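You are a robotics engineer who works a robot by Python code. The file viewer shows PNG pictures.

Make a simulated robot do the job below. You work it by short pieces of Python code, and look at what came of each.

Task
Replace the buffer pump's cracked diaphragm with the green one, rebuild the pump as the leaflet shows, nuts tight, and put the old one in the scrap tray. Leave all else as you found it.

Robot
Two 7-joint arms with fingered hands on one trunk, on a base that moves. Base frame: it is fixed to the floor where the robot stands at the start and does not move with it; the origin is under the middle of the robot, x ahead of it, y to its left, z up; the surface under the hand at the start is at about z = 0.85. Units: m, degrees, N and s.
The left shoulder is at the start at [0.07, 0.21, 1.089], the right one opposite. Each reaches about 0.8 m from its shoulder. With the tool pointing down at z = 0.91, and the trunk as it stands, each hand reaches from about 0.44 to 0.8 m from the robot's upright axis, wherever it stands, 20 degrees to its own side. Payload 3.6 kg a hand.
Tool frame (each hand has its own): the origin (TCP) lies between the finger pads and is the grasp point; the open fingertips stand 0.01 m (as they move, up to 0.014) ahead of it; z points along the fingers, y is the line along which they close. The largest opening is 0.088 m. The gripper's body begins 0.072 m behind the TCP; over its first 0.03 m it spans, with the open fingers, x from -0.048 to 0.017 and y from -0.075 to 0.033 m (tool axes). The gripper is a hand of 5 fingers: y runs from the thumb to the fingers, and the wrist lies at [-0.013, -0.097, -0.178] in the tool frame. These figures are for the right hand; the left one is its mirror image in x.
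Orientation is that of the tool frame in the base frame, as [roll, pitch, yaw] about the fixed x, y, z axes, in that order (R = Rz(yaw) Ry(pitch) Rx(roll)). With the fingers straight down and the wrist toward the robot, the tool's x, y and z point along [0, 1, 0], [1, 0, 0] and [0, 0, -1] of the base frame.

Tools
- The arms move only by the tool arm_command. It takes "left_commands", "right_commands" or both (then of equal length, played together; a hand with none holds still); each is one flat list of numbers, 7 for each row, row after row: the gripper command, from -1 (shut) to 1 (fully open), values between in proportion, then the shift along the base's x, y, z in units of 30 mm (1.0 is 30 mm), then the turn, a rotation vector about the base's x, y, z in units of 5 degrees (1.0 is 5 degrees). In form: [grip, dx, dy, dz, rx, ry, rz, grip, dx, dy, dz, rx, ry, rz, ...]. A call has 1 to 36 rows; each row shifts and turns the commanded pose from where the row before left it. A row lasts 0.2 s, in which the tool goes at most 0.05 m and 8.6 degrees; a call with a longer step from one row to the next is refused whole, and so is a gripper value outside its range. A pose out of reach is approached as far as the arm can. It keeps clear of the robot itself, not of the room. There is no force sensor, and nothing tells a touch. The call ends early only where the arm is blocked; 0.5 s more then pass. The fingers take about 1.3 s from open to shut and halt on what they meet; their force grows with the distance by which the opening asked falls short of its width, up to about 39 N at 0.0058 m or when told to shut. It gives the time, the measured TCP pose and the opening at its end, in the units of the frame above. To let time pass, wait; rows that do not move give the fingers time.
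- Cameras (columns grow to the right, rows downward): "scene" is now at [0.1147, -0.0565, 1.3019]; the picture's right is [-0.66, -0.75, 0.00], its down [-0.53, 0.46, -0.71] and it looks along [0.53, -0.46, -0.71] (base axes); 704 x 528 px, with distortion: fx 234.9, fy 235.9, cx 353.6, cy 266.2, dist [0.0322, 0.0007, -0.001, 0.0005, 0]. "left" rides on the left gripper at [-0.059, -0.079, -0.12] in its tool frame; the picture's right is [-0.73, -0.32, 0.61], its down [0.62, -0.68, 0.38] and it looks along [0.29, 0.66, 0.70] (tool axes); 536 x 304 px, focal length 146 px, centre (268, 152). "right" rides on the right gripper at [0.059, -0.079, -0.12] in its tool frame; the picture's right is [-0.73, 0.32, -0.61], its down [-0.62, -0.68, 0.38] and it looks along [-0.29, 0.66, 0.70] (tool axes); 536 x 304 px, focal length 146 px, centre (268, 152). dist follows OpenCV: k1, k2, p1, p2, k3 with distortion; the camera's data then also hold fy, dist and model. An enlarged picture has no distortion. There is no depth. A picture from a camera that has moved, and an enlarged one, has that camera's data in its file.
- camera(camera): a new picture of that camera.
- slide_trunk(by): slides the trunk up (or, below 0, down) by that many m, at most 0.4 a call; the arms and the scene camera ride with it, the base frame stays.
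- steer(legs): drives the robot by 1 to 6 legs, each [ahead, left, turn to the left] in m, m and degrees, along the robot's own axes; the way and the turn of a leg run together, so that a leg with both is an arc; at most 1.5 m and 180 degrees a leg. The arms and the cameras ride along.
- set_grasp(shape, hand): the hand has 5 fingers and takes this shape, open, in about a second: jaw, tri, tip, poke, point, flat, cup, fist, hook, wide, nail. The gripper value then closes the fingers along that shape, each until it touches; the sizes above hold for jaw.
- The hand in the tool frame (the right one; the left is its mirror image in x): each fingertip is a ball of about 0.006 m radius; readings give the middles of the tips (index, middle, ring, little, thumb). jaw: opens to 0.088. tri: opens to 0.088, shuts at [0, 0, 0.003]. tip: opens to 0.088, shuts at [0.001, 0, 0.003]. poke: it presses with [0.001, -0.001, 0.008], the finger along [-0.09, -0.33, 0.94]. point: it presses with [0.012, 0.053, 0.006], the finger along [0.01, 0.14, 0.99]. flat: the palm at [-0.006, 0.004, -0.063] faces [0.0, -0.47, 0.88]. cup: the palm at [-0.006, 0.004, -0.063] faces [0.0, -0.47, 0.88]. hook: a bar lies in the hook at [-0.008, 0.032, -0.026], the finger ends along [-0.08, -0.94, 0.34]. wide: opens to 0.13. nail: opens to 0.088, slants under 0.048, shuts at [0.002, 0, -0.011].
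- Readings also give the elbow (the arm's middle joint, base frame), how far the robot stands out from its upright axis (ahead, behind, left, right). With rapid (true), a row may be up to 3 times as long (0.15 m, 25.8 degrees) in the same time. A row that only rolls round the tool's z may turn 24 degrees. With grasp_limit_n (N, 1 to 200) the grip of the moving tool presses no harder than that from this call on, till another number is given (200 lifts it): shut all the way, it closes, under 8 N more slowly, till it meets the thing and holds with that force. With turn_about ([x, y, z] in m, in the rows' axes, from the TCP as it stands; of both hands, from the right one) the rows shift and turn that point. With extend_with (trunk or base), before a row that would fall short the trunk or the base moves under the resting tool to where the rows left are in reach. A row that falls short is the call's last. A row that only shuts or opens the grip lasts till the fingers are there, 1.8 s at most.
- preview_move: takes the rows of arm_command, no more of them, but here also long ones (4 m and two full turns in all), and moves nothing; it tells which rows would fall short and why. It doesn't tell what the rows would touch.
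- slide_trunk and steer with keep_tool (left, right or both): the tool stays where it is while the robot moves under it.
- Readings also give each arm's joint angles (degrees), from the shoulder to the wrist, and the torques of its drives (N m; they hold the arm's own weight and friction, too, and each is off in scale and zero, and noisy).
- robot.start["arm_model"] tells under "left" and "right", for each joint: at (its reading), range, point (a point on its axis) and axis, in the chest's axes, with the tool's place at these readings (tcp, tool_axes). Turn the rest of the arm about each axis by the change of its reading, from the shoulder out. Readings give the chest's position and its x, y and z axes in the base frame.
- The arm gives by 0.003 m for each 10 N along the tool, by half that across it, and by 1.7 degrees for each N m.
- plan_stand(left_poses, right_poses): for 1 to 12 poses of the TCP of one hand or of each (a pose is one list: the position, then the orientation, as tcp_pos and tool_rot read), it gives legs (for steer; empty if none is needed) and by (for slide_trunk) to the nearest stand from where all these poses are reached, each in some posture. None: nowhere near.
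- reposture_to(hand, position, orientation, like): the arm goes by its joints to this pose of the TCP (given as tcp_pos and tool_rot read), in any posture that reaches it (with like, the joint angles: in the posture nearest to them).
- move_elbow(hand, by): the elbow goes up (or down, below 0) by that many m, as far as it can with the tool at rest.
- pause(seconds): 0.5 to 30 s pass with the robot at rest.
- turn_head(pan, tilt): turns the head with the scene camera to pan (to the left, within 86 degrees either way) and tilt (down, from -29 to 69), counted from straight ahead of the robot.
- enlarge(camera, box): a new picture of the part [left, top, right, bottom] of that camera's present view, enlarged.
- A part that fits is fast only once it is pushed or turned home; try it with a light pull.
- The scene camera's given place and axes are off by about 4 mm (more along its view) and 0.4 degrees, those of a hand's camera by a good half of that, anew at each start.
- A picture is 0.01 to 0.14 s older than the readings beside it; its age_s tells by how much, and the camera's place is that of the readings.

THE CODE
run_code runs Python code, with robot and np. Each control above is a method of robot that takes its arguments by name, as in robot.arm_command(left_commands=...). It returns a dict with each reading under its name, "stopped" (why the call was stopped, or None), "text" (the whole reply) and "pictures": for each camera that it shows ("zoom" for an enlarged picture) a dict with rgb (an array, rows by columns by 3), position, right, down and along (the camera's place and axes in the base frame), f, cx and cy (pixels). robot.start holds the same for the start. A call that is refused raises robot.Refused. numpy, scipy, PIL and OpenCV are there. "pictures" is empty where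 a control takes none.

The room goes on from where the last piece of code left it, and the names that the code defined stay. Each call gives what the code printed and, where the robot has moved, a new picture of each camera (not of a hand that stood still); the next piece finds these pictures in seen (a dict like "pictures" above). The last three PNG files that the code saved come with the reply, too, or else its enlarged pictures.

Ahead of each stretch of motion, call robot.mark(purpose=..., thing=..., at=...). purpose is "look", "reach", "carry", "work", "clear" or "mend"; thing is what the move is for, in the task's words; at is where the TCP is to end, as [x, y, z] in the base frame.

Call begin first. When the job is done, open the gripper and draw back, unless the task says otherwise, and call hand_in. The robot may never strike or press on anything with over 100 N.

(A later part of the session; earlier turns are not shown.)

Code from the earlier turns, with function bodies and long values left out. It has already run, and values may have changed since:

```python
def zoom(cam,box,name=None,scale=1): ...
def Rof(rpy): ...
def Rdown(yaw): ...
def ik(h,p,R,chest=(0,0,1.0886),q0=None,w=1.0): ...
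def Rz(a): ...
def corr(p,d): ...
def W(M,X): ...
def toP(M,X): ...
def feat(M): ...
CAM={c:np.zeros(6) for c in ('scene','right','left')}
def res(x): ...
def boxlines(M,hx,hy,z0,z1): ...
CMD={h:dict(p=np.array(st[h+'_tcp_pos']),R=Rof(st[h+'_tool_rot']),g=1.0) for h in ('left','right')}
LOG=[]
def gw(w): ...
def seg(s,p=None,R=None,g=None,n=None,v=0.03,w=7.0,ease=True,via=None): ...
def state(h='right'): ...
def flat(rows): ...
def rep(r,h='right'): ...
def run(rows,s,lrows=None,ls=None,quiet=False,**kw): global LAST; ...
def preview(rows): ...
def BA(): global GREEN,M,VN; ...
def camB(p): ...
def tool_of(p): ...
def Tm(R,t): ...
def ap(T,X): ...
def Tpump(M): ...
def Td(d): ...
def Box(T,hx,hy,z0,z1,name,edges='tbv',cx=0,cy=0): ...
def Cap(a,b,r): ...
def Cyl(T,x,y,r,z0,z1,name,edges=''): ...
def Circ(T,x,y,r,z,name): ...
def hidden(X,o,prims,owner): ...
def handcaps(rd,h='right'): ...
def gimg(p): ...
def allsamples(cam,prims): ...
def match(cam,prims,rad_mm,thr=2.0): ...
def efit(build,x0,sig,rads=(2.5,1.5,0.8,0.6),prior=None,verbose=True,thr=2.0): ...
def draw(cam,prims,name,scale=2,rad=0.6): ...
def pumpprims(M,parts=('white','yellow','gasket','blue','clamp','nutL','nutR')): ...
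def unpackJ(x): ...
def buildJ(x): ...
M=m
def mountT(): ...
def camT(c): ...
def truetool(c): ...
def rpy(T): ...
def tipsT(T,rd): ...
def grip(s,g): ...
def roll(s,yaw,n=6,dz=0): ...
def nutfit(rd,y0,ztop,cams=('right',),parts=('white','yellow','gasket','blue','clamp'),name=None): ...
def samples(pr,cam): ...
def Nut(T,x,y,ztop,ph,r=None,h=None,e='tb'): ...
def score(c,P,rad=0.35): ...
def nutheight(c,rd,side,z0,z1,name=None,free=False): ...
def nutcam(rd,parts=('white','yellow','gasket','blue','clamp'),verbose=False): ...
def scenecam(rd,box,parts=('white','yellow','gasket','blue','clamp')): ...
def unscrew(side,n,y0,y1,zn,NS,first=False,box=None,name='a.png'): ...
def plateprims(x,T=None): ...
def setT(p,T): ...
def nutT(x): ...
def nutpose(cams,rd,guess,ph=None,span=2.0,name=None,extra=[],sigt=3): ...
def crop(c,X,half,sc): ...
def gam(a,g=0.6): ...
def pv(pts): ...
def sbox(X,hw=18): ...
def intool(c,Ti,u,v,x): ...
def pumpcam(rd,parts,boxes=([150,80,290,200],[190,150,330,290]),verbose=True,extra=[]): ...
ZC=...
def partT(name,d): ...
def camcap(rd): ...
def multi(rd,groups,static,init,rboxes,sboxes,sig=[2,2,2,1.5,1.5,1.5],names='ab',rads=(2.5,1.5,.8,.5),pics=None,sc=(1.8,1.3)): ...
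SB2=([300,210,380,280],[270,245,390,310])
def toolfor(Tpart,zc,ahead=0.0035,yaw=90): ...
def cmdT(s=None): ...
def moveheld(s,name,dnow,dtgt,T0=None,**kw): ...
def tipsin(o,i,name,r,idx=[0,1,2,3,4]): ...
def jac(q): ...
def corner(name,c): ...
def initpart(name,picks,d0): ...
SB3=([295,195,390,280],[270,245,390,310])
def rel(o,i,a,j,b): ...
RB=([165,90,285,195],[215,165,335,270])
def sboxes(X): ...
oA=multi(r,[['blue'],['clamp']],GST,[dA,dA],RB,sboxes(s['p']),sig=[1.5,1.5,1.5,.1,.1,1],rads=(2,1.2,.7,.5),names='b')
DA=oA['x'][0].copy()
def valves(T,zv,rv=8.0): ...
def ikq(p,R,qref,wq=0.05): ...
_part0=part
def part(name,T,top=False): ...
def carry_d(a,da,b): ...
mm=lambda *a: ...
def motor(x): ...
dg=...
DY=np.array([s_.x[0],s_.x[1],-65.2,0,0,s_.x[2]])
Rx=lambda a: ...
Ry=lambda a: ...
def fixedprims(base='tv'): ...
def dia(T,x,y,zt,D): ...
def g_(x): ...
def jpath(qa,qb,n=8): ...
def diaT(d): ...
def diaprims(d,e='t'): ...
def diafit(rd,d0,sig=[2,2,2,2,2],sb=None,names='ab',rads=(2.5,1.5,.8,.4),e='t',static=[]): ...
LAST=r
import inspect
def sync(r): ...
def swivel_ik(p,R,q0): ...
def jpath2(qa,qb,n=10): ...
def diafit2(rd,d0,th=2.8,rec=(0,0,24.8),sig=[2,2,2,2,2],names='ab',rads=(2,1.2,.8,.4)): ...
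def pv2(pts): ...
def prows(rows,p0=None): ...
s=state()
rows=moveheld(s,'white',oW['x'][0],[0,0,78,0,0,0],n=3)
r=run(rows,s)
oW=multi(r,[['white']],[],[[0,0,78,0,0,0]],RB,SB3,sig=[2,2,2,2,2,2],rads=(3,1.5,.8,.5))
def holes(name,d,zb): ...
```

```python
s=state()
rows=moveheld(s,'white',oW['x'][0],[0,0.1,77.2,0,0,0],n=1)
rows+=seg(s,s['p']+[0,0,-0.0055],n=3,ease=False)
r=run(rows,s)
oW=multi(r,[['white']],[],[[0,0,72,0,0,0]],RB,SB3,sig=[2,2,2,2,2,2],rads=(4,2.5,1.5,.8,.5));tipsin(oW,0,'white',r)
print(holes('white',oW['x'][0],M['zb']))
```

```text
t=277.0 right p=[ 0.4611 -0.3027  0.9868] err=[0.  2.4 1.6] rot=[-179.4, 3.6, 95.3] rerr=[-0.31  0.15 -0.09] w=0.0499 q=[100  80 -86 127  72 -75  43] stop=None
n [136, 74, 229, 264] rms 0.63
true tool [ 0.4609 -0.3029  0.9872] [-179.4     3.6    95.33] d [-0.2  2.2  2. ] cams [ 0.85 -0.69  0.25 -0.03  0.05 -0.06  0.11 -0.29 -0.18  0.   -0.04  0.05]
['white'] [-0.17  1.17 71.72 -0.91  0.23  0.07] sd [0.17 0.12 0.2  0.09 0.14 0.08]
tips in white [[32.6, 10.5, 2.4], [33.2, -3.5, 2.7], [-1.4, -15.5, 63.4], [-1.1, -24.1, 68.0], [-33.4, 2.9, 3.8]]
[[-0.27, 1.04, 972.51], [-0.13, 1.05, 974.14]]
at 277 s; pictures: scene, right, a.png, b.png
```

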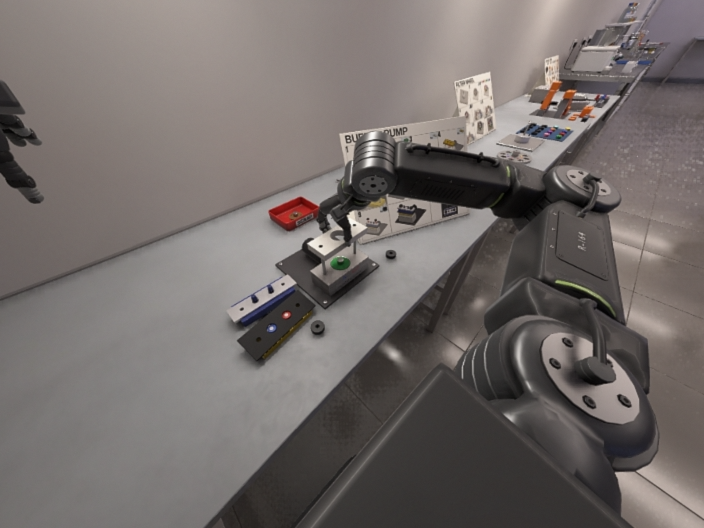

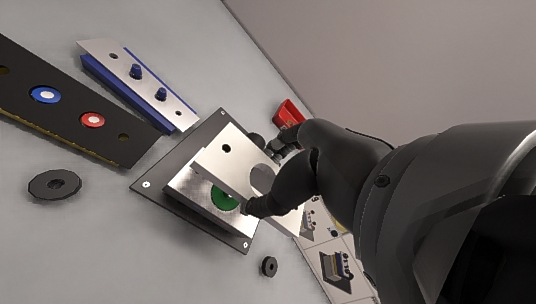

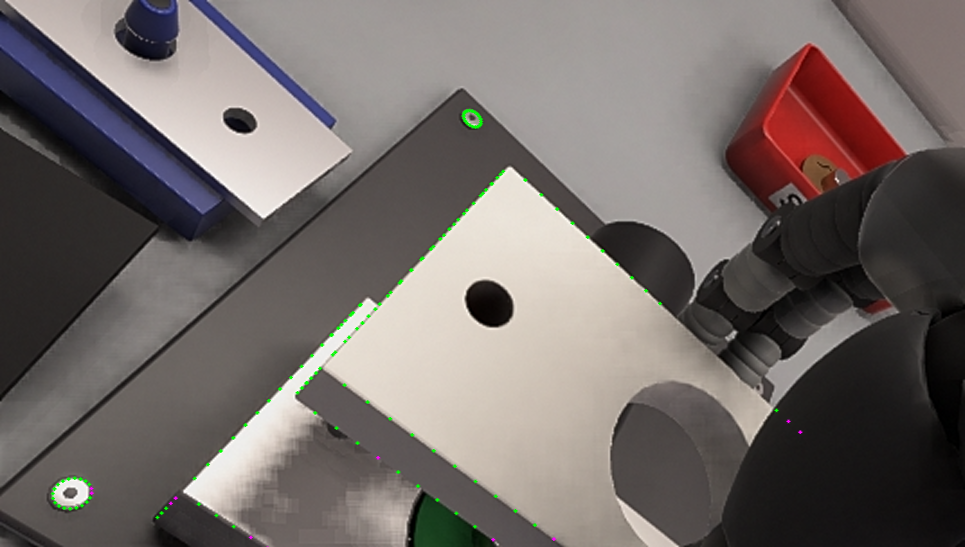

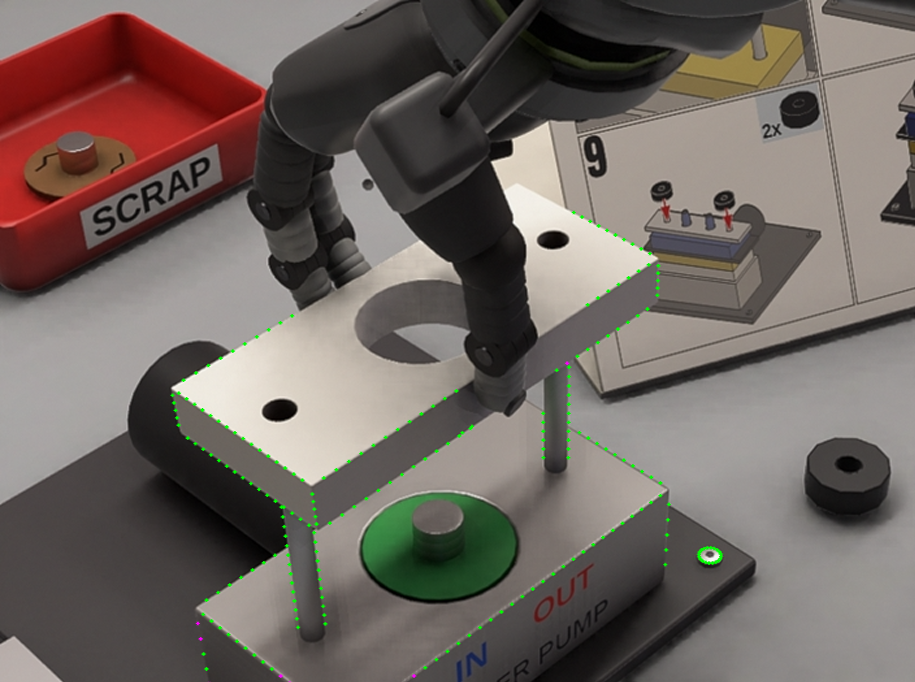

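```python
s=state()
rows=moveheld(s,'white',oW['x'][0],[0,0,67,0,0,0],n=1)
rows+=seg(s,s['p']+[0,0,-0.0665],n=8)
r=run(rows,s)
oW=multi(r,[['white']],[],[[0,0,1,0,0,0]],RB,SB2,sig=[2,2,2,2,2,2],rads=(4,2.5,1.5,.8,.5));tipsin(oW,0,'white',r)
print(holes('white',oW['x'][0],M['zb']))
```

```text
t=279.4 right p=[ 0.46   -0.3039  0.9161] err=[-1.3  2.4  2.1] rot=[-179.9, 2.5, 95.2] rerr=[-0.09 -0.09 -0.09] w=0.0424 q=[ 90  82 -90 129  62 -65  47] stop=None
n [164, 57, 183, 249] rms 0.72
true tool [ 0.4594 -0.3042  0.9176] [-179.78    2.4    95.41] d [-2.   2.1  3.6] cams [ 0.19  0.92 -1.03  0.01  0.03 -0.03  0.34  0.03  0.18  0.01 -0.04  0.  ]
['white'] [-1.15  0.06  1.94  0.03 -0.33  0.25] sd [0.12 0.08 0.15 0.09 0.15 0.08]
tips in white [[31.8, 10.4, 2.9], [32.5, -2.9, 2.1], [-1.8, -15.7, 63.5], [-3.4, -24.8, 67.5], [-33.1, 2.8, 4.3]]
[[-1.33, 0.07, 903.56], [-0.88, 0.07, 903.51]]
at 279 s; pictures: scene, right, a.png, b.png
```

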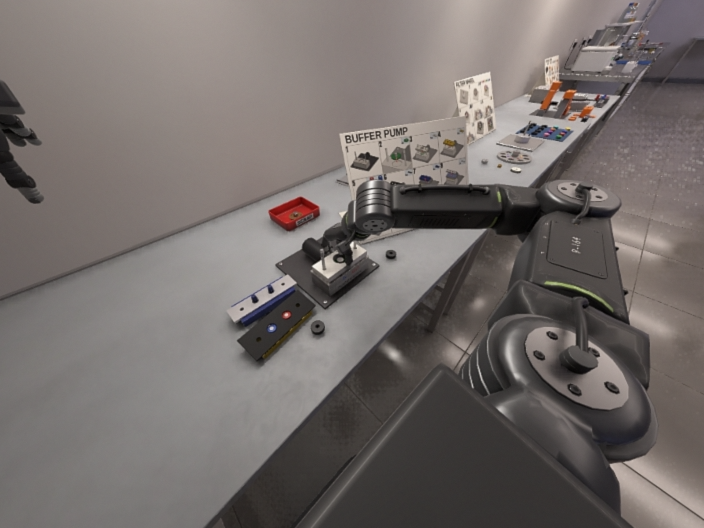

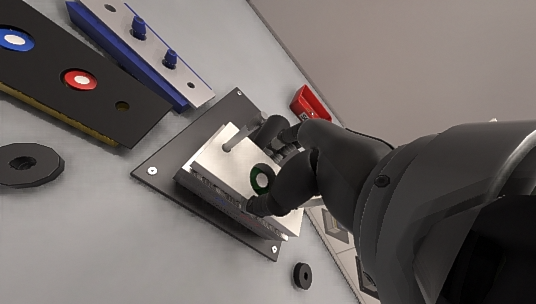

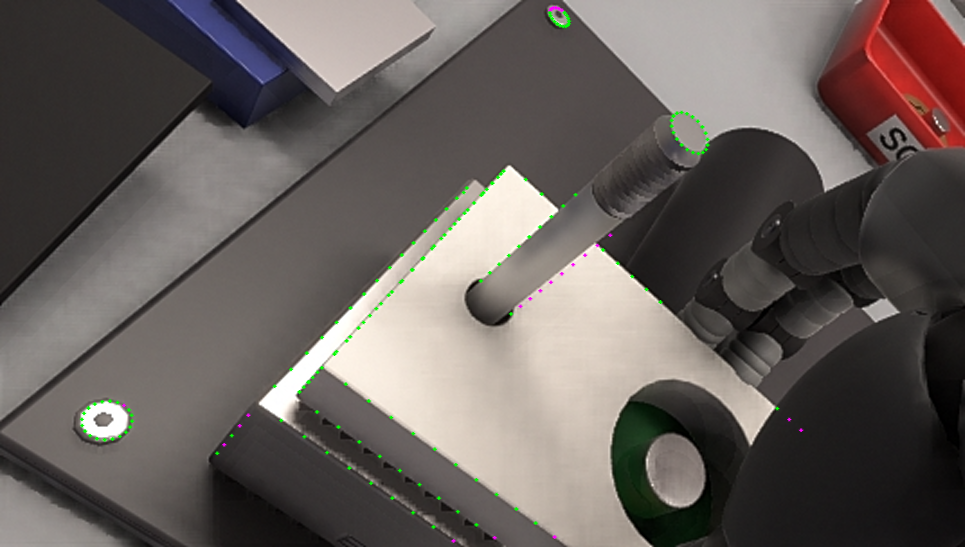

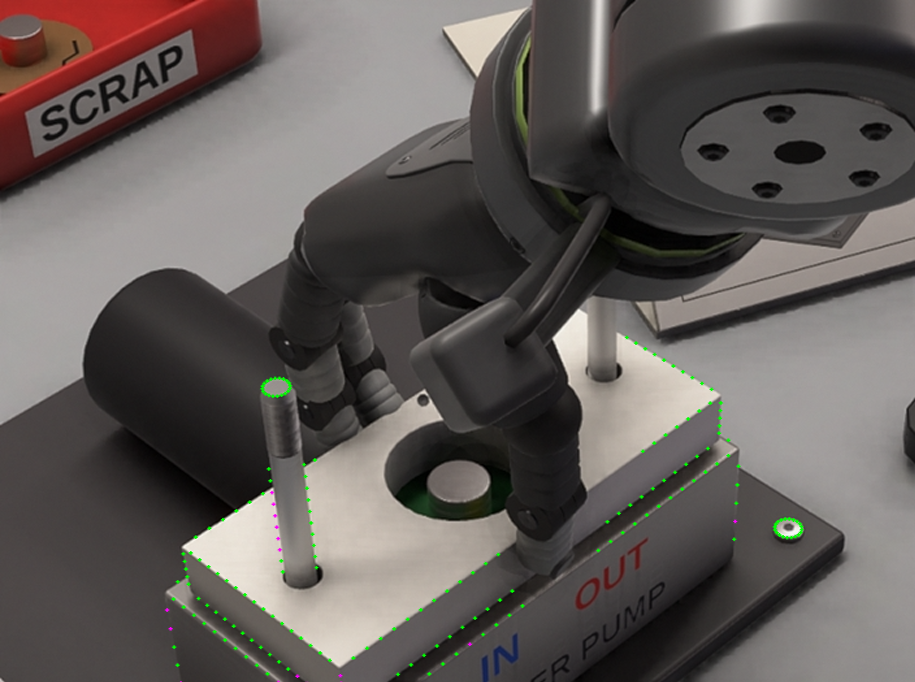

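```python
s=state()
r=run(seg(s,s['p']+[0.001,0,-0.0022],n=2),s)
robot.mark(purpose='clear',thing='white plate',at=[0.46,-0.305,1.0])
s=state()
rows=grip(s,gw(0.066))
rows+=seg(s,[0.461,-0.305,1.0],Rdown(95.2),n=5)
r=run(rows,s)
oW=multi(r,[['white']],[],[[0,0,0,0,0,0]],RB,SB2,sig=[2,2,2,2,2,2],rads=(2.5,1.5,.8,.5),names='b')
pr=zoom('right',[0,20,220,220],'a.png',1.6)
ps=zoom('scene',[215,265,335,365],'c.png',1.3)
```

```text
t=280.4 right p=[ 0.4603 -0.3036  0.9148] err=[-2.   2.7  3. ] rot=[-179.9, 2.5, 95.3] rerr=[-0.09 -0.09  0.01] w=0.0383 q=[ 90  82 -90 129  62 -65  48] stop=None
t=282.9 right p=[ 0.461  -0.302   1.0024] err=[0.  3.  2.4] rot=[-179.7, 0.3, 95.3] rerr=[-0.33  0.27  0.1 ] w=0.0668 q=[104  81 -87 126  77 -74  42] stop=None
n [181, 151, 259, 325] rms 0.74
true tool [ 0.4603 -0.3032  1.0022] [-179.81    0.34   95.26] d [-0.7  1.8  2.2] cams [ 0.34  0.27 -1.02 -0.    0.02  0.03 -0.14 -0.12  0.08  0.02 -0.01  0.02]
['white'] [-1.    0.45  0.82  0.28 -0.86  0.38] sd [0.12 0.09 0.16 0.09 0.12 0.08]
at 283 s; pictures: scene, right, b.png, a.png, c.png
```

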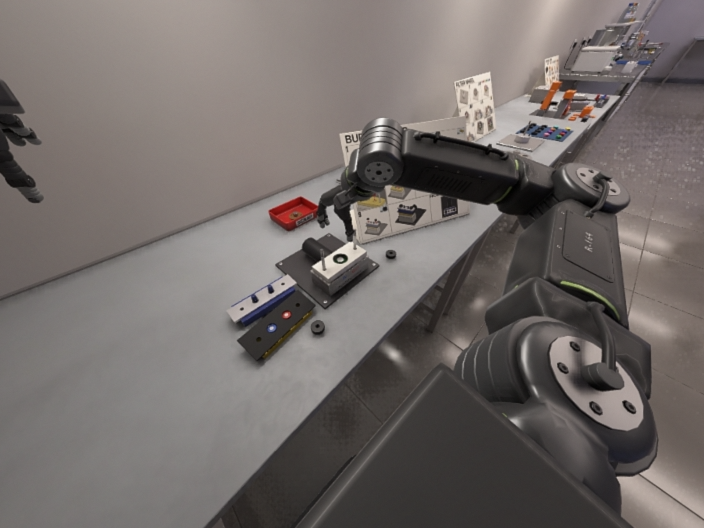

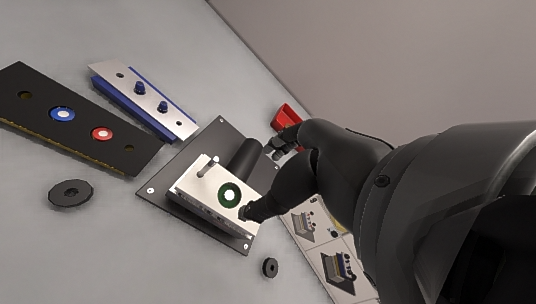

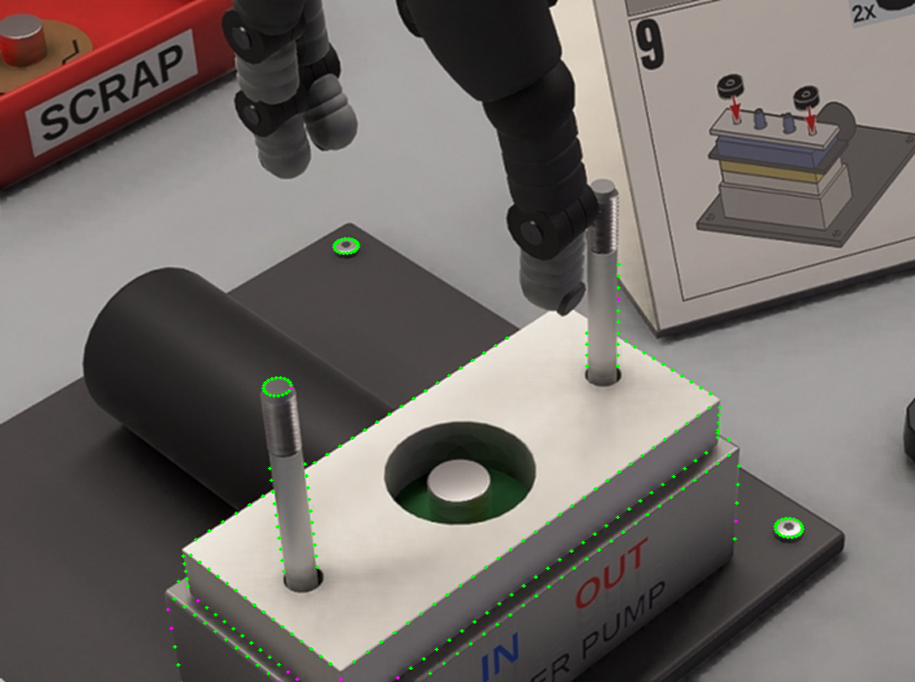

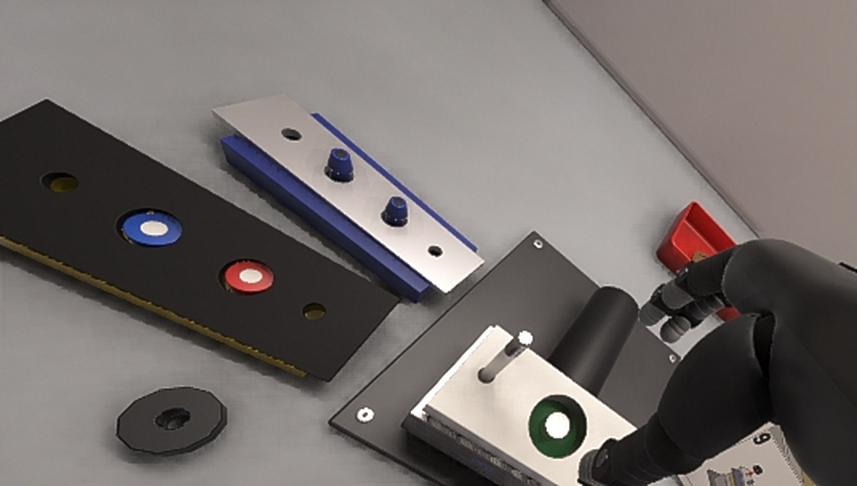

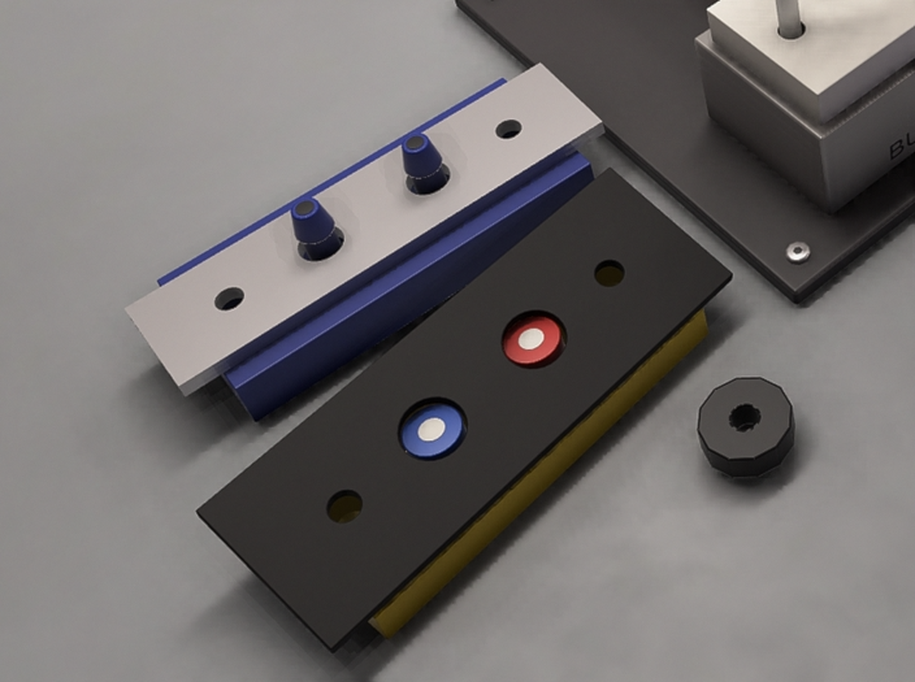

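```python
ps=zoom('scene',[305,255,345,295],'a.png',1.5)
pr=zoom('right',[160,150,260,245],'b.png',1.7)
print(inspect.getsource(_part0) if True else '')
print(M)
```

```text
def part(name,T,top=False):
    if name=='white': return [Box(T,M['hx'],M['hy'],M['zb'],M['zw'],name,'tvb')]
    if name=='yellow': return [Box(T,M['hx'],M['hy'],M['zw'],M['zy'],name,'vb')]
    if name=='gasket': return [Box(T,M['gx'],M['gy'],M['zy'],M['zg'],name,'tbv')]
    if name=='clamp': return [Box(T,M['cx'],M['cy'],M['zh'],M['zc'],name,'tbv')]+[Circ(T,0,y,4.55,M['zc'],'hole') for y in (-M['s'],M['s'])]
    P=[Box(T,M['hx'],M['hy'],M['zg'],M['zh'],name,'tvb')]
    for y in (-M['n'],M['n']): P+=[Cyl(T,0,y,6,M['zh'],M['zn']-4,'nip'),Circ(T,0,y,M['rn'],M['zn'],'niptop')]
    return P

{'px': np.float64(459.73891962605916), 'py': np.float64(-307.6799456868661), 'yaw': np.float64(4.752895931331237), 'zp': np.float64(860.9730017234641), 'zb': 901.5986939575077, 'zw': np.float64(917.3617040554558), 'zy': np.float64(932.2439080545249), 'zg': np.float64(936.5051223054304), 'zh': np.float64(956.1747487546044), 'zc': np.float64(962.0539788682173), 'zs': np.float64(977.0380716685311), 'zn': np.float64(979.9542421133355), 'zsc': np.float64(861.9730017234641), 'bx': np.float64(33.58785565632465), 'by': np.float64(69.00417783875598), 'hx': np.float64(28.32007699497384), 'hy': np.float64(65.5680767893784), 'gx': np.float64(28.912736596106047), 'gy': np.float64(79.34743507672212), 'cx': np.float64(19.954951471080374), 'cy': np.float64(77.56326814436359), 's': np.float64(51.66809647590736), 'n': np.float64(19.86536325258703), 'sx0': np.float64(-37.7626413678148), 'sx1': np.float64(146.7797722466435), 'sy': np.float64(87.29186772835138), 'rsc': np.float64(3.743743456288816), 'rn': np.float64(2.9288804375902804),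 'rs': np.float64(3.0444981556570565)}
at 283 s; pictures: a.png, b.png
```

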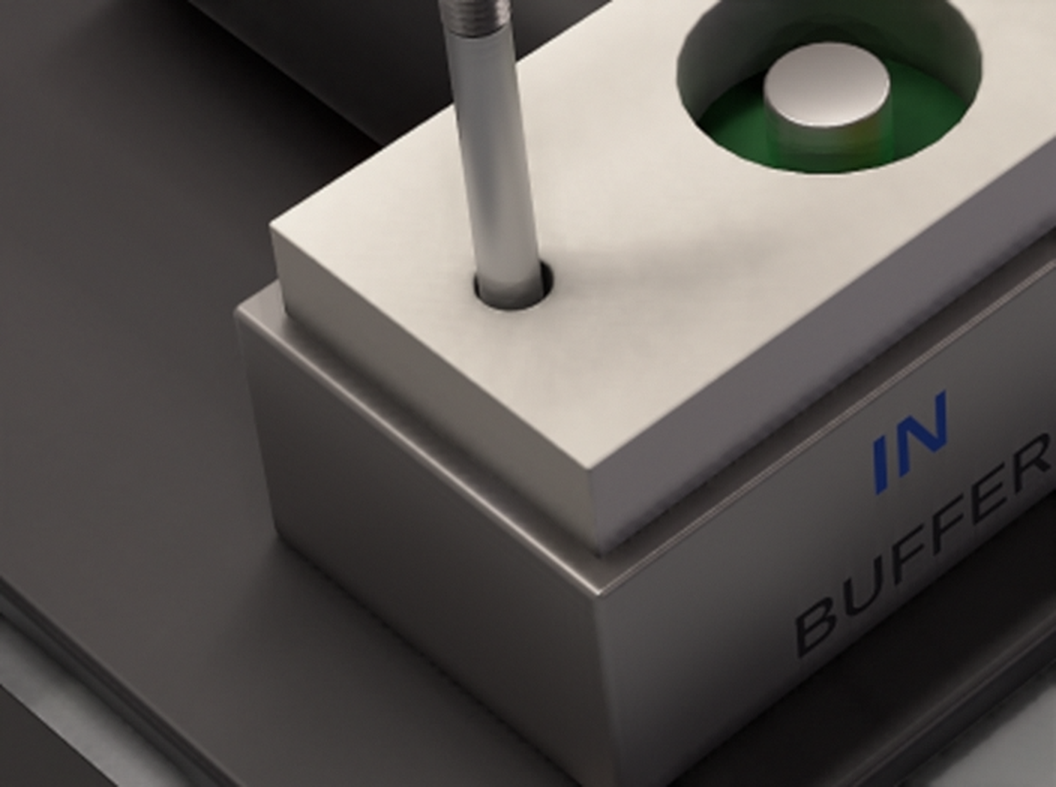

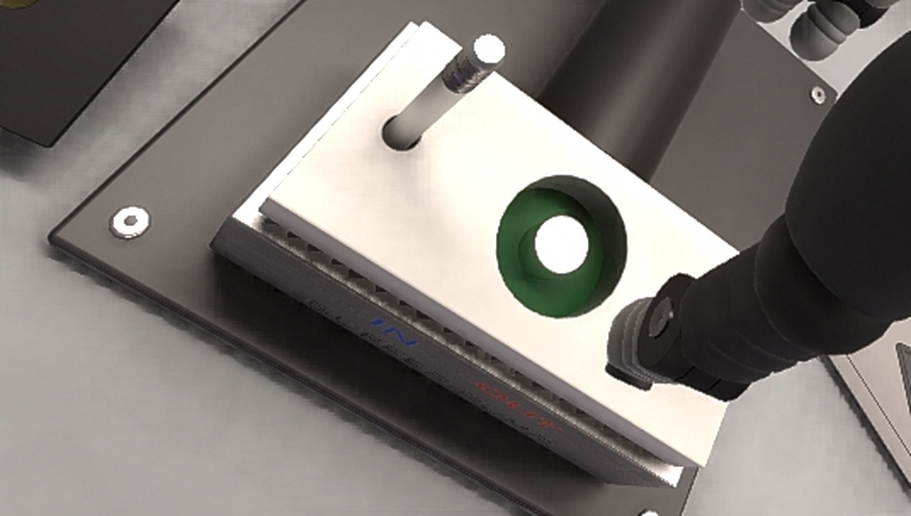

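```python
def gfit(rd,primf,x0,sig,rboxes,sbx,rads=(2,1.2,.8,.4),names='ab',static=[],sc=(1.8,1.3),pics=None,verbose=True):
    if pics is None: pics=([zoom('right',b) for b in rboxes],[zoom('scene',b) for b in sbx])
    rp,sp=pics;hc=handcaps(rd);cc=camcap(rd);fx=fixedprims()+static
    def build(x):
        P=fx+primf(x[12:]);return [(corr(p,CAM['right']+x[:6]),P+hc) for p in rp]+[(corr(p,CAM['scene']+x[6:12]),P+hc+cc) for p in sp]
    x,sd=efit(build,np.r_[np.zeros(12),x0],np.r_[[.7,.7,.7,.08,.08,.08]*2,sig],rads=rads)
    b=build(x);T=truetool(b[0][0]);print('true tool',T[:3,3],rpy(T),'d',((T[:3,3]-CMD['right']['p'])*1000).round(1),'cams',x[:12].round(2));print('x',x[12:].round(2),'sd',sd[12:].round(2))
    if 'a' in names: draw(*b[0],'a.png',sc[0],0.4)
    if 'b' in names and sp: draw(*b[len(rp)],'b.png',sc[1],0.4)
    return dict(x=x[12:],T=T,pics=pics,cams=[a[0] for a in b])
def wp(x):
    T=partT('white',x[:6]);return [Box(T,M['hx'],M['hy'],M['zb'],M['zw'],'white','tv')]+[Circ(T,0,y,x[6],M['zw'],'hole') for y in (-M['s'],M['s'])]+[Circ(T,0,0,x[7],M['zw'],'bore')]
o=gfit(r,wp,[-1,0.4,0,0,0,0.3,5,17.5],[2,2,2,2,2,2,.5,2],[[160,150,260,245],[120,90,300,260]],[[305,232,375,295],[270,225,390,310]],rads=(3,2,1.2,.8,.4))
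```

```text
n [228, 267, 273, 323] rms 0.69
true tool [ 0.4602 -0.3031  1.0026] [-179.77    0.32   95.29] d [-0.8  1.9  2.6] cams [ 0.59  0.19 -1.32 -0.01 -0.03  0.01 -0.02  0.07  0.03  0.03 -0.02  0.02]
x [-0.94  0.43  0.65  0.27 -0.86  0.41  4.57 18.7 ] sd [0.1  0.08 0.14 0.08 0.11 0.07 0.07 0.06]
at 283 s; pictures: a.png, b.png
```

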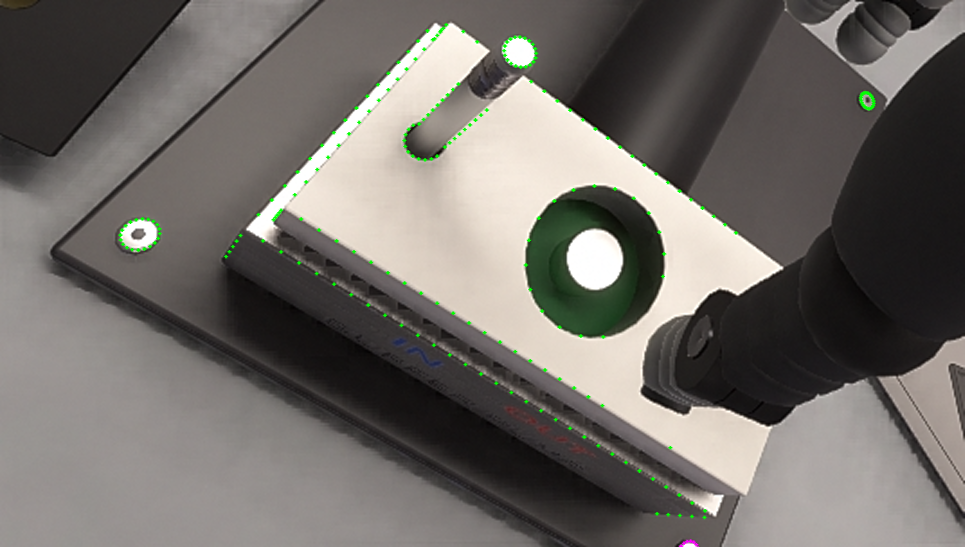

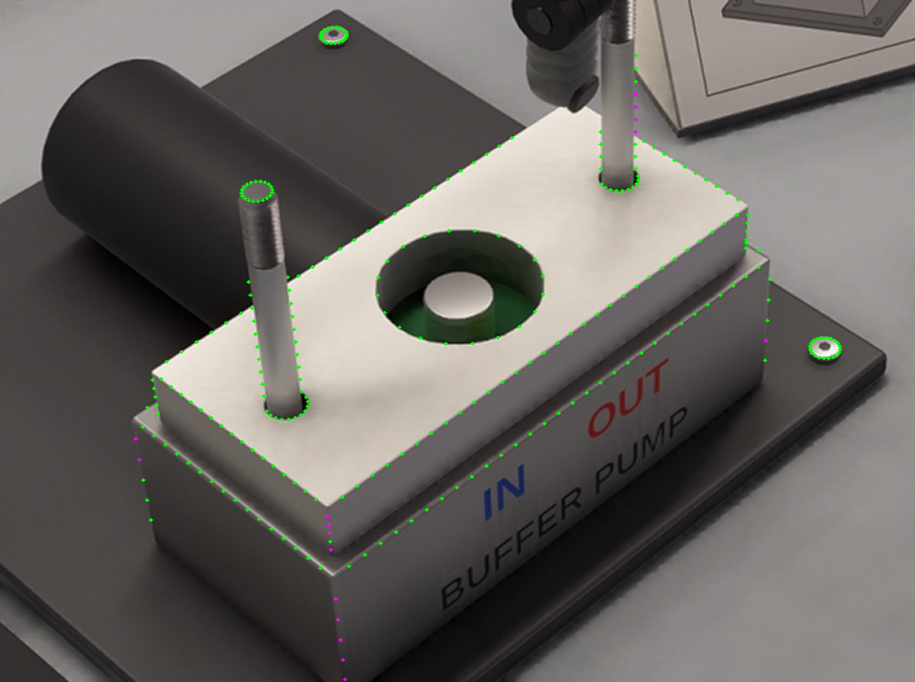

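```python
DWs=o['x'][:6];Wst2=part('white',partT('white',DWs))
print(DY,dg,DA,oA['x'])
TG=partT('gasket',dg);print(TG.round(4))
pG,RG=toolfor(TG,ZC['gasket'](),ahead=0.002);print(pG,rpy(Tm(RG,pG)))
s=state();s['g']=gw(0.070)
hov=pG-RG[:,2]*0.028
rows=seg(s,hov,RG,v=0.035,via=[[0.44,-0.22,1.02],hov+[-0.005,-0.01,0.08]])
prows(rows)
print(robot.preview_move(right_commands=flat(rows))['text'][:60])
```

```text
[-14.8554 194.4765 -65.2      0.       0.       7.0069] [-15.074  193.9137 -58.9209   1.9151 -12.1831   7.1747] [ 68.4744 181.7109 -84.4028  -0.0101   0.0062  -2.0367] [[ 68.4744 181.7109 -84.4028  -0.0101   0.0062  -2.0367]
 [ 67.9979 181.9619 -83.8941  -0.0605   0.0242  -1.8976]]
[[ 0.9564 -0.2092 -0.2038  0.6191]
 [ 0.2003  0.9777 -0.0634 -0.0564]
 [ 0.2125  0.0198  0.977  -0.0374]
 [ 0.      0.      0.      1.    ]]
[ 0.4282 -0.1158  0.8774] [167.73  -1.14 102.08]
[[0.457, -0.29, 1.003], [0.452, -0.267, 1.005], [0.445, -0.238, 1.004], [0.437, -0.206, 0.998], [0.43, -0.174, 0.985], [0.425, -0.148, 0.966], [0.422, -0.13, 0.942], [0.422, -0.121, 0.92], [0.423, -0.118, 0.905]]
right hand would fall short: row 7, 8 (row 7: joint 4 at its
at 283 s; pictures: scene
```

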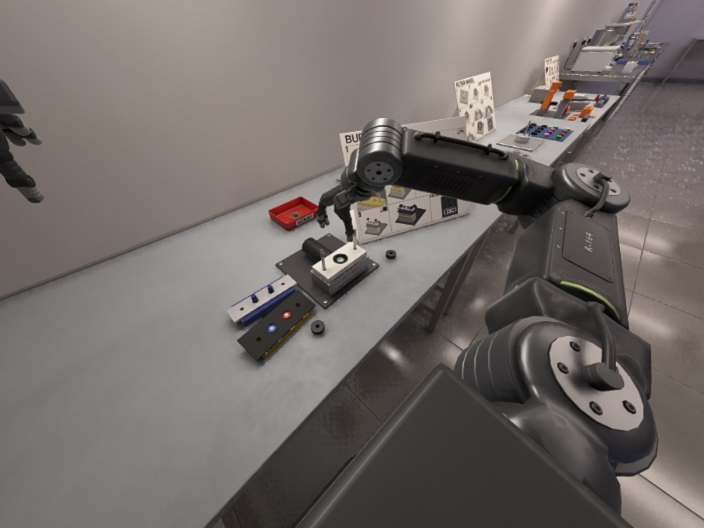

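```python
print(robot.preview_move(right_commands=flat(rows))['text'].split('right fingertips')[0])
q0=np.array(r['right_joint angles']);CH=np.array(r['chest position'])
for tilt in (12.3,10,8,6,0):
    R=Rof([180-tilt,-1.1,102]);out=[]
    for h in (0,0.028,0.06):
        q,e=ikq(pG-R[:,2]*h,R,[100,60,-100,138,60,-60,70]);out.append((q.round().tolist(),round(e,1)))
    print(tilt,out)
```

```text
right hand would fall short: row 7, 8 (row 7: joint 4 at its end (1 is at the shoulder); short by 0.029 m and 2.0 degrees; the last pose is in reach with the trunk moved by 0.05 m; with extend_with the robot looks for a place from which the rows are in reach)

12.3 [([124.0, 37.0, -144.0, 141.0, 24.0, -58.0, 120.0], np.float64(7.0)), ([131.0, 36.0, -144.0, 141.0, 33.0, -53.0, 116.0], np.float64(16.5)), ([140.0, 37.0, -144.0, 141.0, 44.0, -48.0, 110.0], np.float64(23.6))]
10 [([117.0, 44.0, -134.0, 141.0, 29.0, -62.0, 108.0], np.float64(2.9)), ([132.0, 36.0, -144.0, 141.0, 35.0, -52.0, 115.0], np.float64(11.0)), ([140.0, 37.0, -144.0, 141.0, 46.0, -48.0, 109.0], np.float64(16.7))]
8 [([90.0, 54.0, -104.0, 141.0, 33.0, -73.0, 87.0], np.float64(0.0)), ([131.0, 38.0, -142.0, 141.0, 38.0, -53.0, 111.0], np.float64(6.1)), ([141.0, 36.0, -144.0, 141.0, 48.0, -47.0, 108.0], np.float64(10.6))]
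6 [([91.0, 54.0, -104.0, 140.0, 37.0, -72.0, 86.0], np.float64(0.0)), ([110.0, 51.0, -118.0, 141.0, 44.0, -67.0, 92.0], np.float64(1.1)), ([136.0, 42.0, -138.0, 141.0, 51.0, -52.0, 101.0], np.float64(4.5))]
0 [([94.0, 52.0, -104.0, 136.0, 47.0, -71.0, 82.0], np.float64(0.0)), ([99.0, 53.0, -103.0, 137.0, 53.0, -72.0, 81.0], np.float64(0.0)), ([103.0, 53.0, -100.0, 137.0, 60.0, -73.0, 79.0], np.float64(0.0))]
at 283 s; pictures: scene
```

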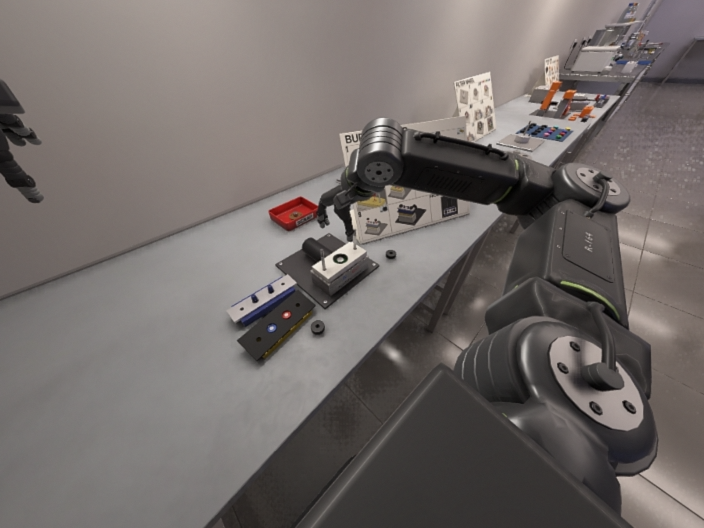

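```python
CH0=CH.copy()
for dz in (0,0.05,0.07,0.09,0.12):
    CH=CH0+[0,0,dz];out=[]
    for h in (0,0.028,0.06):
        q,e=ikq(pG+[0,0,h],RG,[100,60,-100,138,60,-60,70]);out.append((q.round().astype(int).tolist(),round(float(e),1)))
    print(dz,out)
    out=[]
    for p,y in [([0.464,-0.359,0.975],34),([0.464,-0.359,0.975],141),([0.4555,-0.2562,0.975],48),([0.4555,-0.2562,0.975],155),([0.378,-0.172,0.865],155),([0.425,-0.462,0.865],141)]:
        q,e=ikq(p,Rdown(y),[110,85,-100,126,80,-65,40-(y-95)]);out.append((q.round().astype(int).tolist(),round(float(e),1)))
    print('    ',out)
CH=CH0
```

```text
0 [([124, 37, -144, 141, 24, -58, 120], 7.0), ([131, 36, -144, 141, 32, -54, 117], 11.7), ([139, 36, -144, 141, 41, -49, 113], 13.6)]
     [([143, 63, -144, 118, 73, -78, 103], 32.1), ([107, 84, -98, 103, 114, -66, -35], 0.0), ([143, 48, -141, 129, 77, -78, 114], 0.0), ([104, 75, -96, 111, 115, -63, -32], 0.0), ([94, 74, -107, 134, 87, -43, -8], 0.0), ([103, 92, -112, 92, 122, -60, -62], 0.0)]
0.05 [([79, 54, -107, 139, 15, -71, 91], 0.0), ([99, 51, -122, 141, 21, -69, 100], 1.1), ([127, 37, -144, 141, 27, -56, 119], 9.0)]
     [([136, 64, -144, 120, 66, -78, 110], 18.6), ([102, 84, -102, 104, 113, -59, -38], 0.0), ([134, 49, -140, 130, 68, -78, 120], 0.0), ([99, 75, -99, 112, 112, -57, -35], 0.0), ([87, 72, -110, 131, 79, -37, -7], 0.0), ([95, 90, -114, 90, 127, -52, -69], 0.0)]
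0.07 [([76, 53, -108, 137, 11, -70, 92], 0.0), ([80, 54, -107, 140, 17, -72, 91], 0.0), ([120, 38, -143, 141, 21, -60, 119], 4.5)]
     [([132, 63, -144, 121, 63, -78, 113], 13.1), ([100, 84, -104, 104, 113, -56, -39], 0.0), ([130, 49, -140, 130, 64, -78, 122], 0.0), ([97, 75, -101, 112, 111, -54, -36], 0.0), ([84, 71, -110, 129, 76, -34, -6], 0.0), ([91, 88, -114, 88, 130, -49, -73], 0.0)]
0.09 [([73, 53, -109, 135, 8, -69, 93], 0.0), ([77, 54, -108, 138, 13, -71, 92], 0.0), ([82, 54, -106, 141, 19, -72, 90], 0.0)]
     [([129, 63, -144, 121, 60, -78, 116], 7.5), ([98, 84, -105, 103, 113, -53, -41], 0.0), ([125, 49, -139, 130, 61, -78, 124], 0.0), ([94, 75, -102, 112, 110, -51, -37], 0.0), ([81, 70, -111, 127, 73, -32, -6], 0.0), ([86, 87, -112, 86, 132, -46, -76], 0.0)]
0.12 [([69, 51, -109, 131, 3, -67, 95], 0.0), ([73, 52, -109, 134, 7, -69, 93], 0.0), ([77, 54, -107, 138, 13, -71, 92], 0.0)]
     [([123, 62, -144, 121, 56, -78, 120], 0.0), ([94, 83, -106, 103, 113, -48, -43], 0.0), ([119, 49, -138, 129, 55, -78, 127], 0.0), ([91, 74, -103, 111, 109, -47, -39], 0.0), ([76, 68, -111, 124, 69, -29, -5], 0.0), ([77, 84, -108, 83, 137, -43, -81], 0.0)]
at 283 s; pictures: none, as the robot has not moved
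```

```python
robot.mark(purpose='reach',thing='gasket on the yellow plate',at=pG.round(4).tolist())
r=robot.slide_trunk(by=0.12,keep_tool='right');LAST.update(r);LOG.append(r)
print(r['text'])
CH=np.array(r['chest position'])
s=state();s['g']=gw(0.070)
hov=pG-RG[:,2]*0.026
rows=seg(s,hov,RG,v=0.035,via=[[0.44,-0.22,1.02],hov+[-0.003,-0.01,0.08]])
print(robot.preview_move(right_commands=flat(rows))['text'].split('right fingertips')[0])
```

```text
time: 285.3
left_tcp_pos: [0.6191, 0.0483, 1.2987]
left_tool_rot: [158.4, -3.8, 80.0]
left_grip_width: 0.0877
left_shape: jaw
left_fingertips: [[-0.0045, 0.0488, 0.0019], [0.009, 0.0497, 0.0032], [0.023, 0.0494, 0.0001], [0.0354, 0.0478, -0.0154], [0.0002, -0.0499, 0.0015]]
left_joint angles: [133.3, 24.8, -110.6, 89.3, 77.4, -57.3, 61.0]
left_joint torques: [11.84, 0.17, 5.42, -3.43, -0.42, 0.39, 0.19]
left_elbow: [0.2874, 0.3113, 1.4046]
right_tcp_pos: [0.4601, -0.3038, 1.0014]
right_tool_rot: [-179.7, 0.3, 95.3]
right_grip_width: 0.0668
right_shape: tri
right_fingertips: [[0.0088, 0.0388, 0.0038], [-0.0081, 0.0385, 0.0041], [-0.0214, -0.0065, -0.0459], [-0.03, -0.0077, -0.0518], [0.0, -0.04, 0.0033]]
right_joint angles: [92.4, 82.1, -99.5, 127.8, 58.1, -57.9, 49.9]
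right_joint torques: [5.25, -1.16, 4.18, -0.21, -0.2, 0.29, -0.1]
right_elbow: [0.143, -0.5087, 1.2119]
trunk travel left (down, up): [-0.75, 0.19]
robot x, y, heading: [0.0003, 0.0007, -0.1]
stands out: [0.677, 0.267, 0.386, 0.578]
chest position: [0.0026, -0.0015, 1.2144]
chest axes: [[1.0, 0.0, -0.0024], [0.0, 1.0, 0.0011], [0.0024, -0.0011, 1.0]]
head pan, tilt: [-41.2, 44.7]
every row is in reach
at 285 s; pictures: scene, left
```

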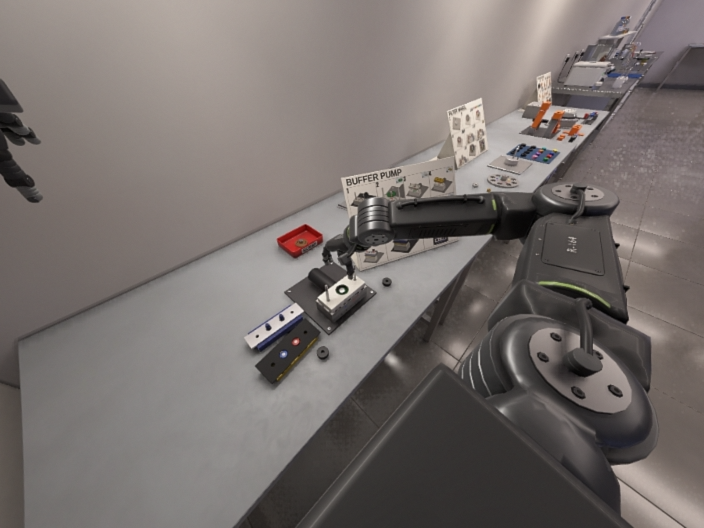

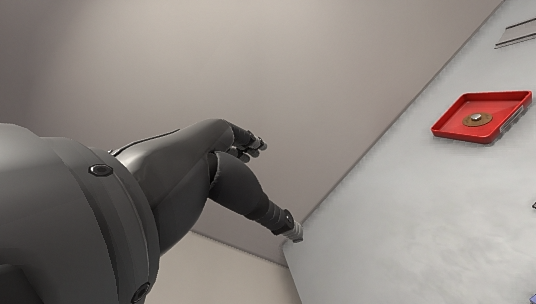

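```python
PB=sbox([0.48,-0.3077,0.90],56);print(PB)
def sboxes(X,hw=42): return (sbox(X,hw),PB)
SB2=(sbox([0.4597,-0.3077,0.93],36),PB);SB3=(sbox([0.4597,-0.3077,0.96],40),PB);print(SB2,SB3)
o=gfit(r,wp,np.r_[DWs,4.57,18.7],[1,1,1,1,1,1,.01,.01],[[160,150,260,245],[120,90,300,260]],SB2,rads=(3,2,1.2,.8,.4),names='b')
r=run(rows,s)
oG=multi(r,[['yellow'],['gasket']],Wst2,[DY,dg],RB,sboxes(pG),sig=[1.5,1.5,1,1,1,1],names='ac');tipsin(oG,1,'gasket',r)
```

```text
[281, 247, 393, 331]
([305, 259, 377, 313], [281, 247, 393, 331]) ([301, 249, 381, 309], [281, 247, 393, 331])
n [223, 263, 247, 298] rms 0.69
true tool [ 0.4602 -0.3039  1.0024] [-179.78    0.26   95.28] d [-0.8  1.1  2.4] cams [ 0.49 -0.3  -0.24  0.03  0.02 -0.02  0.12  0.62  0.56  0.02 -0.04  0.01]
x [-0.92  0.42  0.81  0.34 -1.07  0.41  4.57 18.7 ] sd [0.11 0.08 0.18 0.11 0.14 0.07 0.01 0.01]
t=287.8 right p=[ 0.4215 -0.1139  0.9058] err=[-1.4  3.6  3. ] rot=[168.1, -1.0, 102.2] rerr=[-0.21  0.34  0.13] w=0.0704 q=[  72   52 -107  137    8  -71   92] stop=None
n [74, 72, 46, 237] rms 0.77
true tool [ 0.4229 -0.1158  0.9061] [168.04  -0.88 102.23] d [-0.1  1.7  3.3] cams [ 0.85  1.34 -0.42 -0.09  0.04 -0.01 -0.01  0.32  0.27 -0.02 -0.02  0.02]
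['yellow'] [-15.06 194.64 -65.58  -0.01  -0.44   6.8 ] sd [0.42 0.35 0.75 0.8  0.7  0.48]
['gasket'] [-15.87 193.99 -58.2    0.98 -12.27   6.9 ] sd [0.4  0.19 0.61 0.38 0.46 0.23]
tips in gasket [[41.7, 9.7, 25.8], [42.3, -7.3, 27.4], [-4.5, -21.0, 75.9], [-5.6, -29.7, 81.7], [-39.9, 0.6, 26.8]]
at 288 s; pictures: scene, right, b.png, a.png, c.png
```

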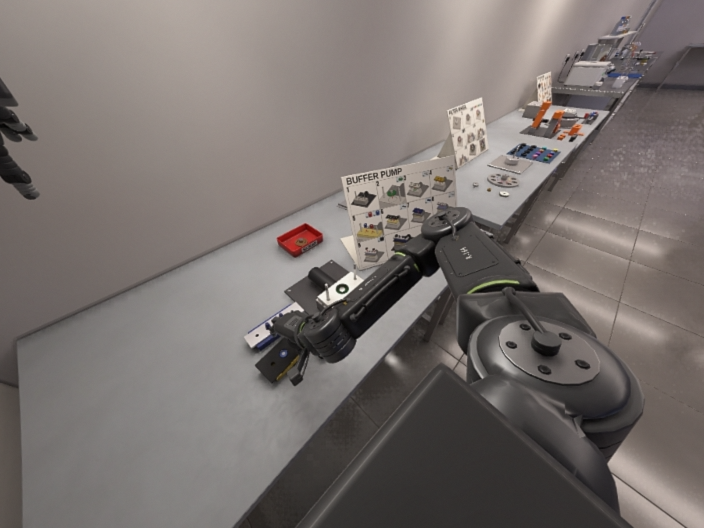

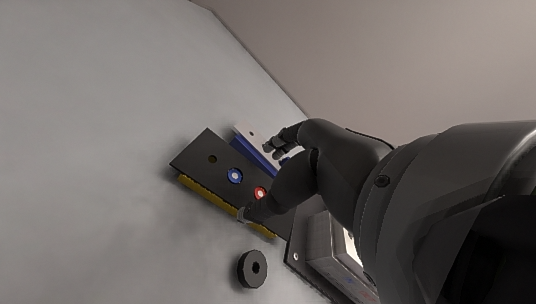

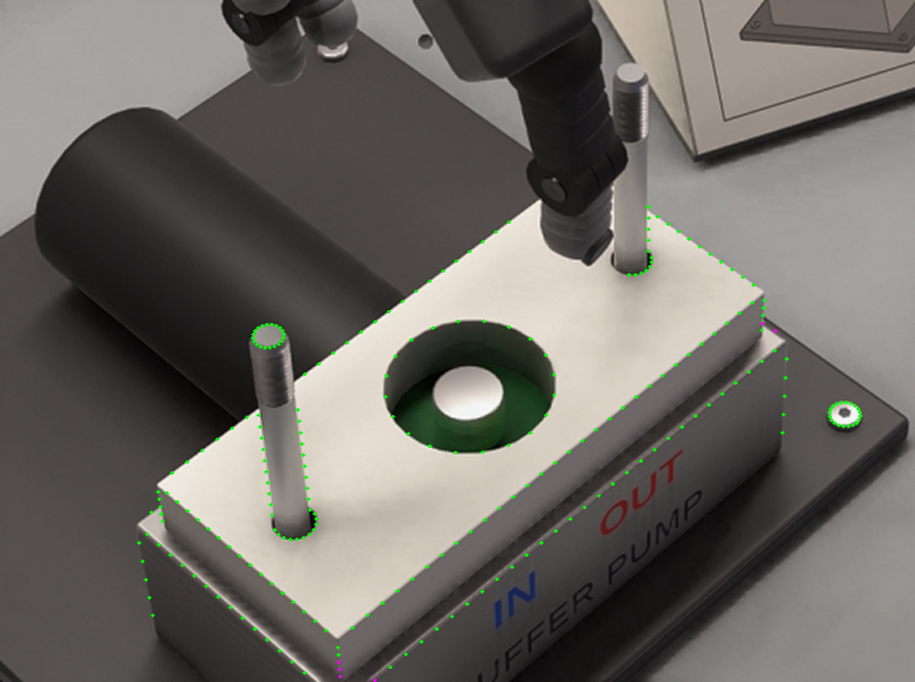

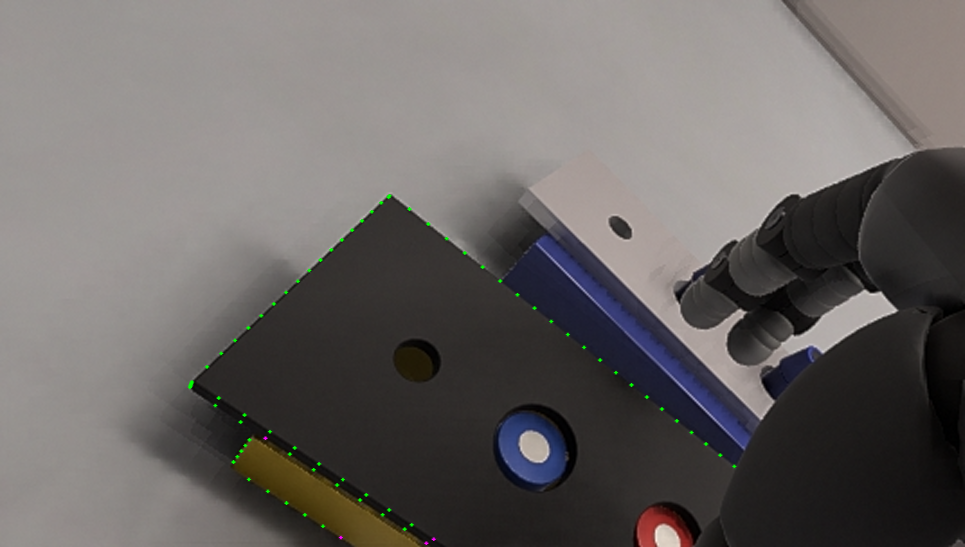

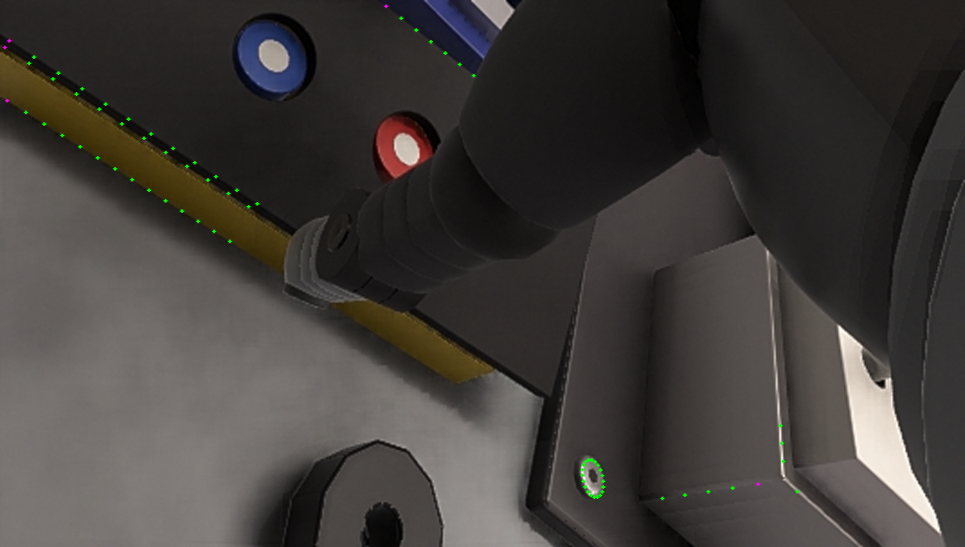

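```python
s=state();TG=partT('gasket',oG['x'][1])
rows=seg(s,s['p']+TG[:3,:3]@[-0.001,-0.0008,-0.027],n=4)
r=run(rows,s)
oG=multi(r,[['yellow'],['gasket']],Wst2,oG['x'],RB,sboxes(pG),sig=[.5,.5,.3,.5,.5,.5],names='ac');tipsin(oG,1,'gasket',r)
```

```text
t=289.1 right p=[ 0.4282 -0.1148  0.8805] err=[0.4 2.4 4.3] rot=[168.1, -0.9, 102.2] rerr=[-0.31  0.31  0.13] w=0.0704 q=[  69   51 -108  132    4  -69   93] stop=None
n [76, 58, 47, 276] rms 0.72
true tool [ 0.4275 -0.1156  0.88  ] [167.91  -0.84 102.19] d [-0.2  1.6  3.8] cams [ 1.01  0.5  -1.01 -0.08  0.06 -0.01 -0.04  0.29  0.54 -0.01 -0.02 -0.01]
['yellow'] [-14.92 194.64 -65.55  -0.03  -0.42   6.81] sd [0.26 0.24 0.29 0.44 0.49 0.31]
['gasket'] [-15.92 193.83 -58.18   0.95 -12.48   6.9 ] sd [0.2  0.16 0.25 0.28 0.28 0.16]
tips in gasket [[40.7, 8.9, -0.7], [41.4, -8.0, 0.9], [-5.4, -21.7, 49.4], [-6.5, -30.4, 55.2], [-40.9, -0.1, 0.4]]
at 289 s; pictures: scene, right, a.png, c.png
```

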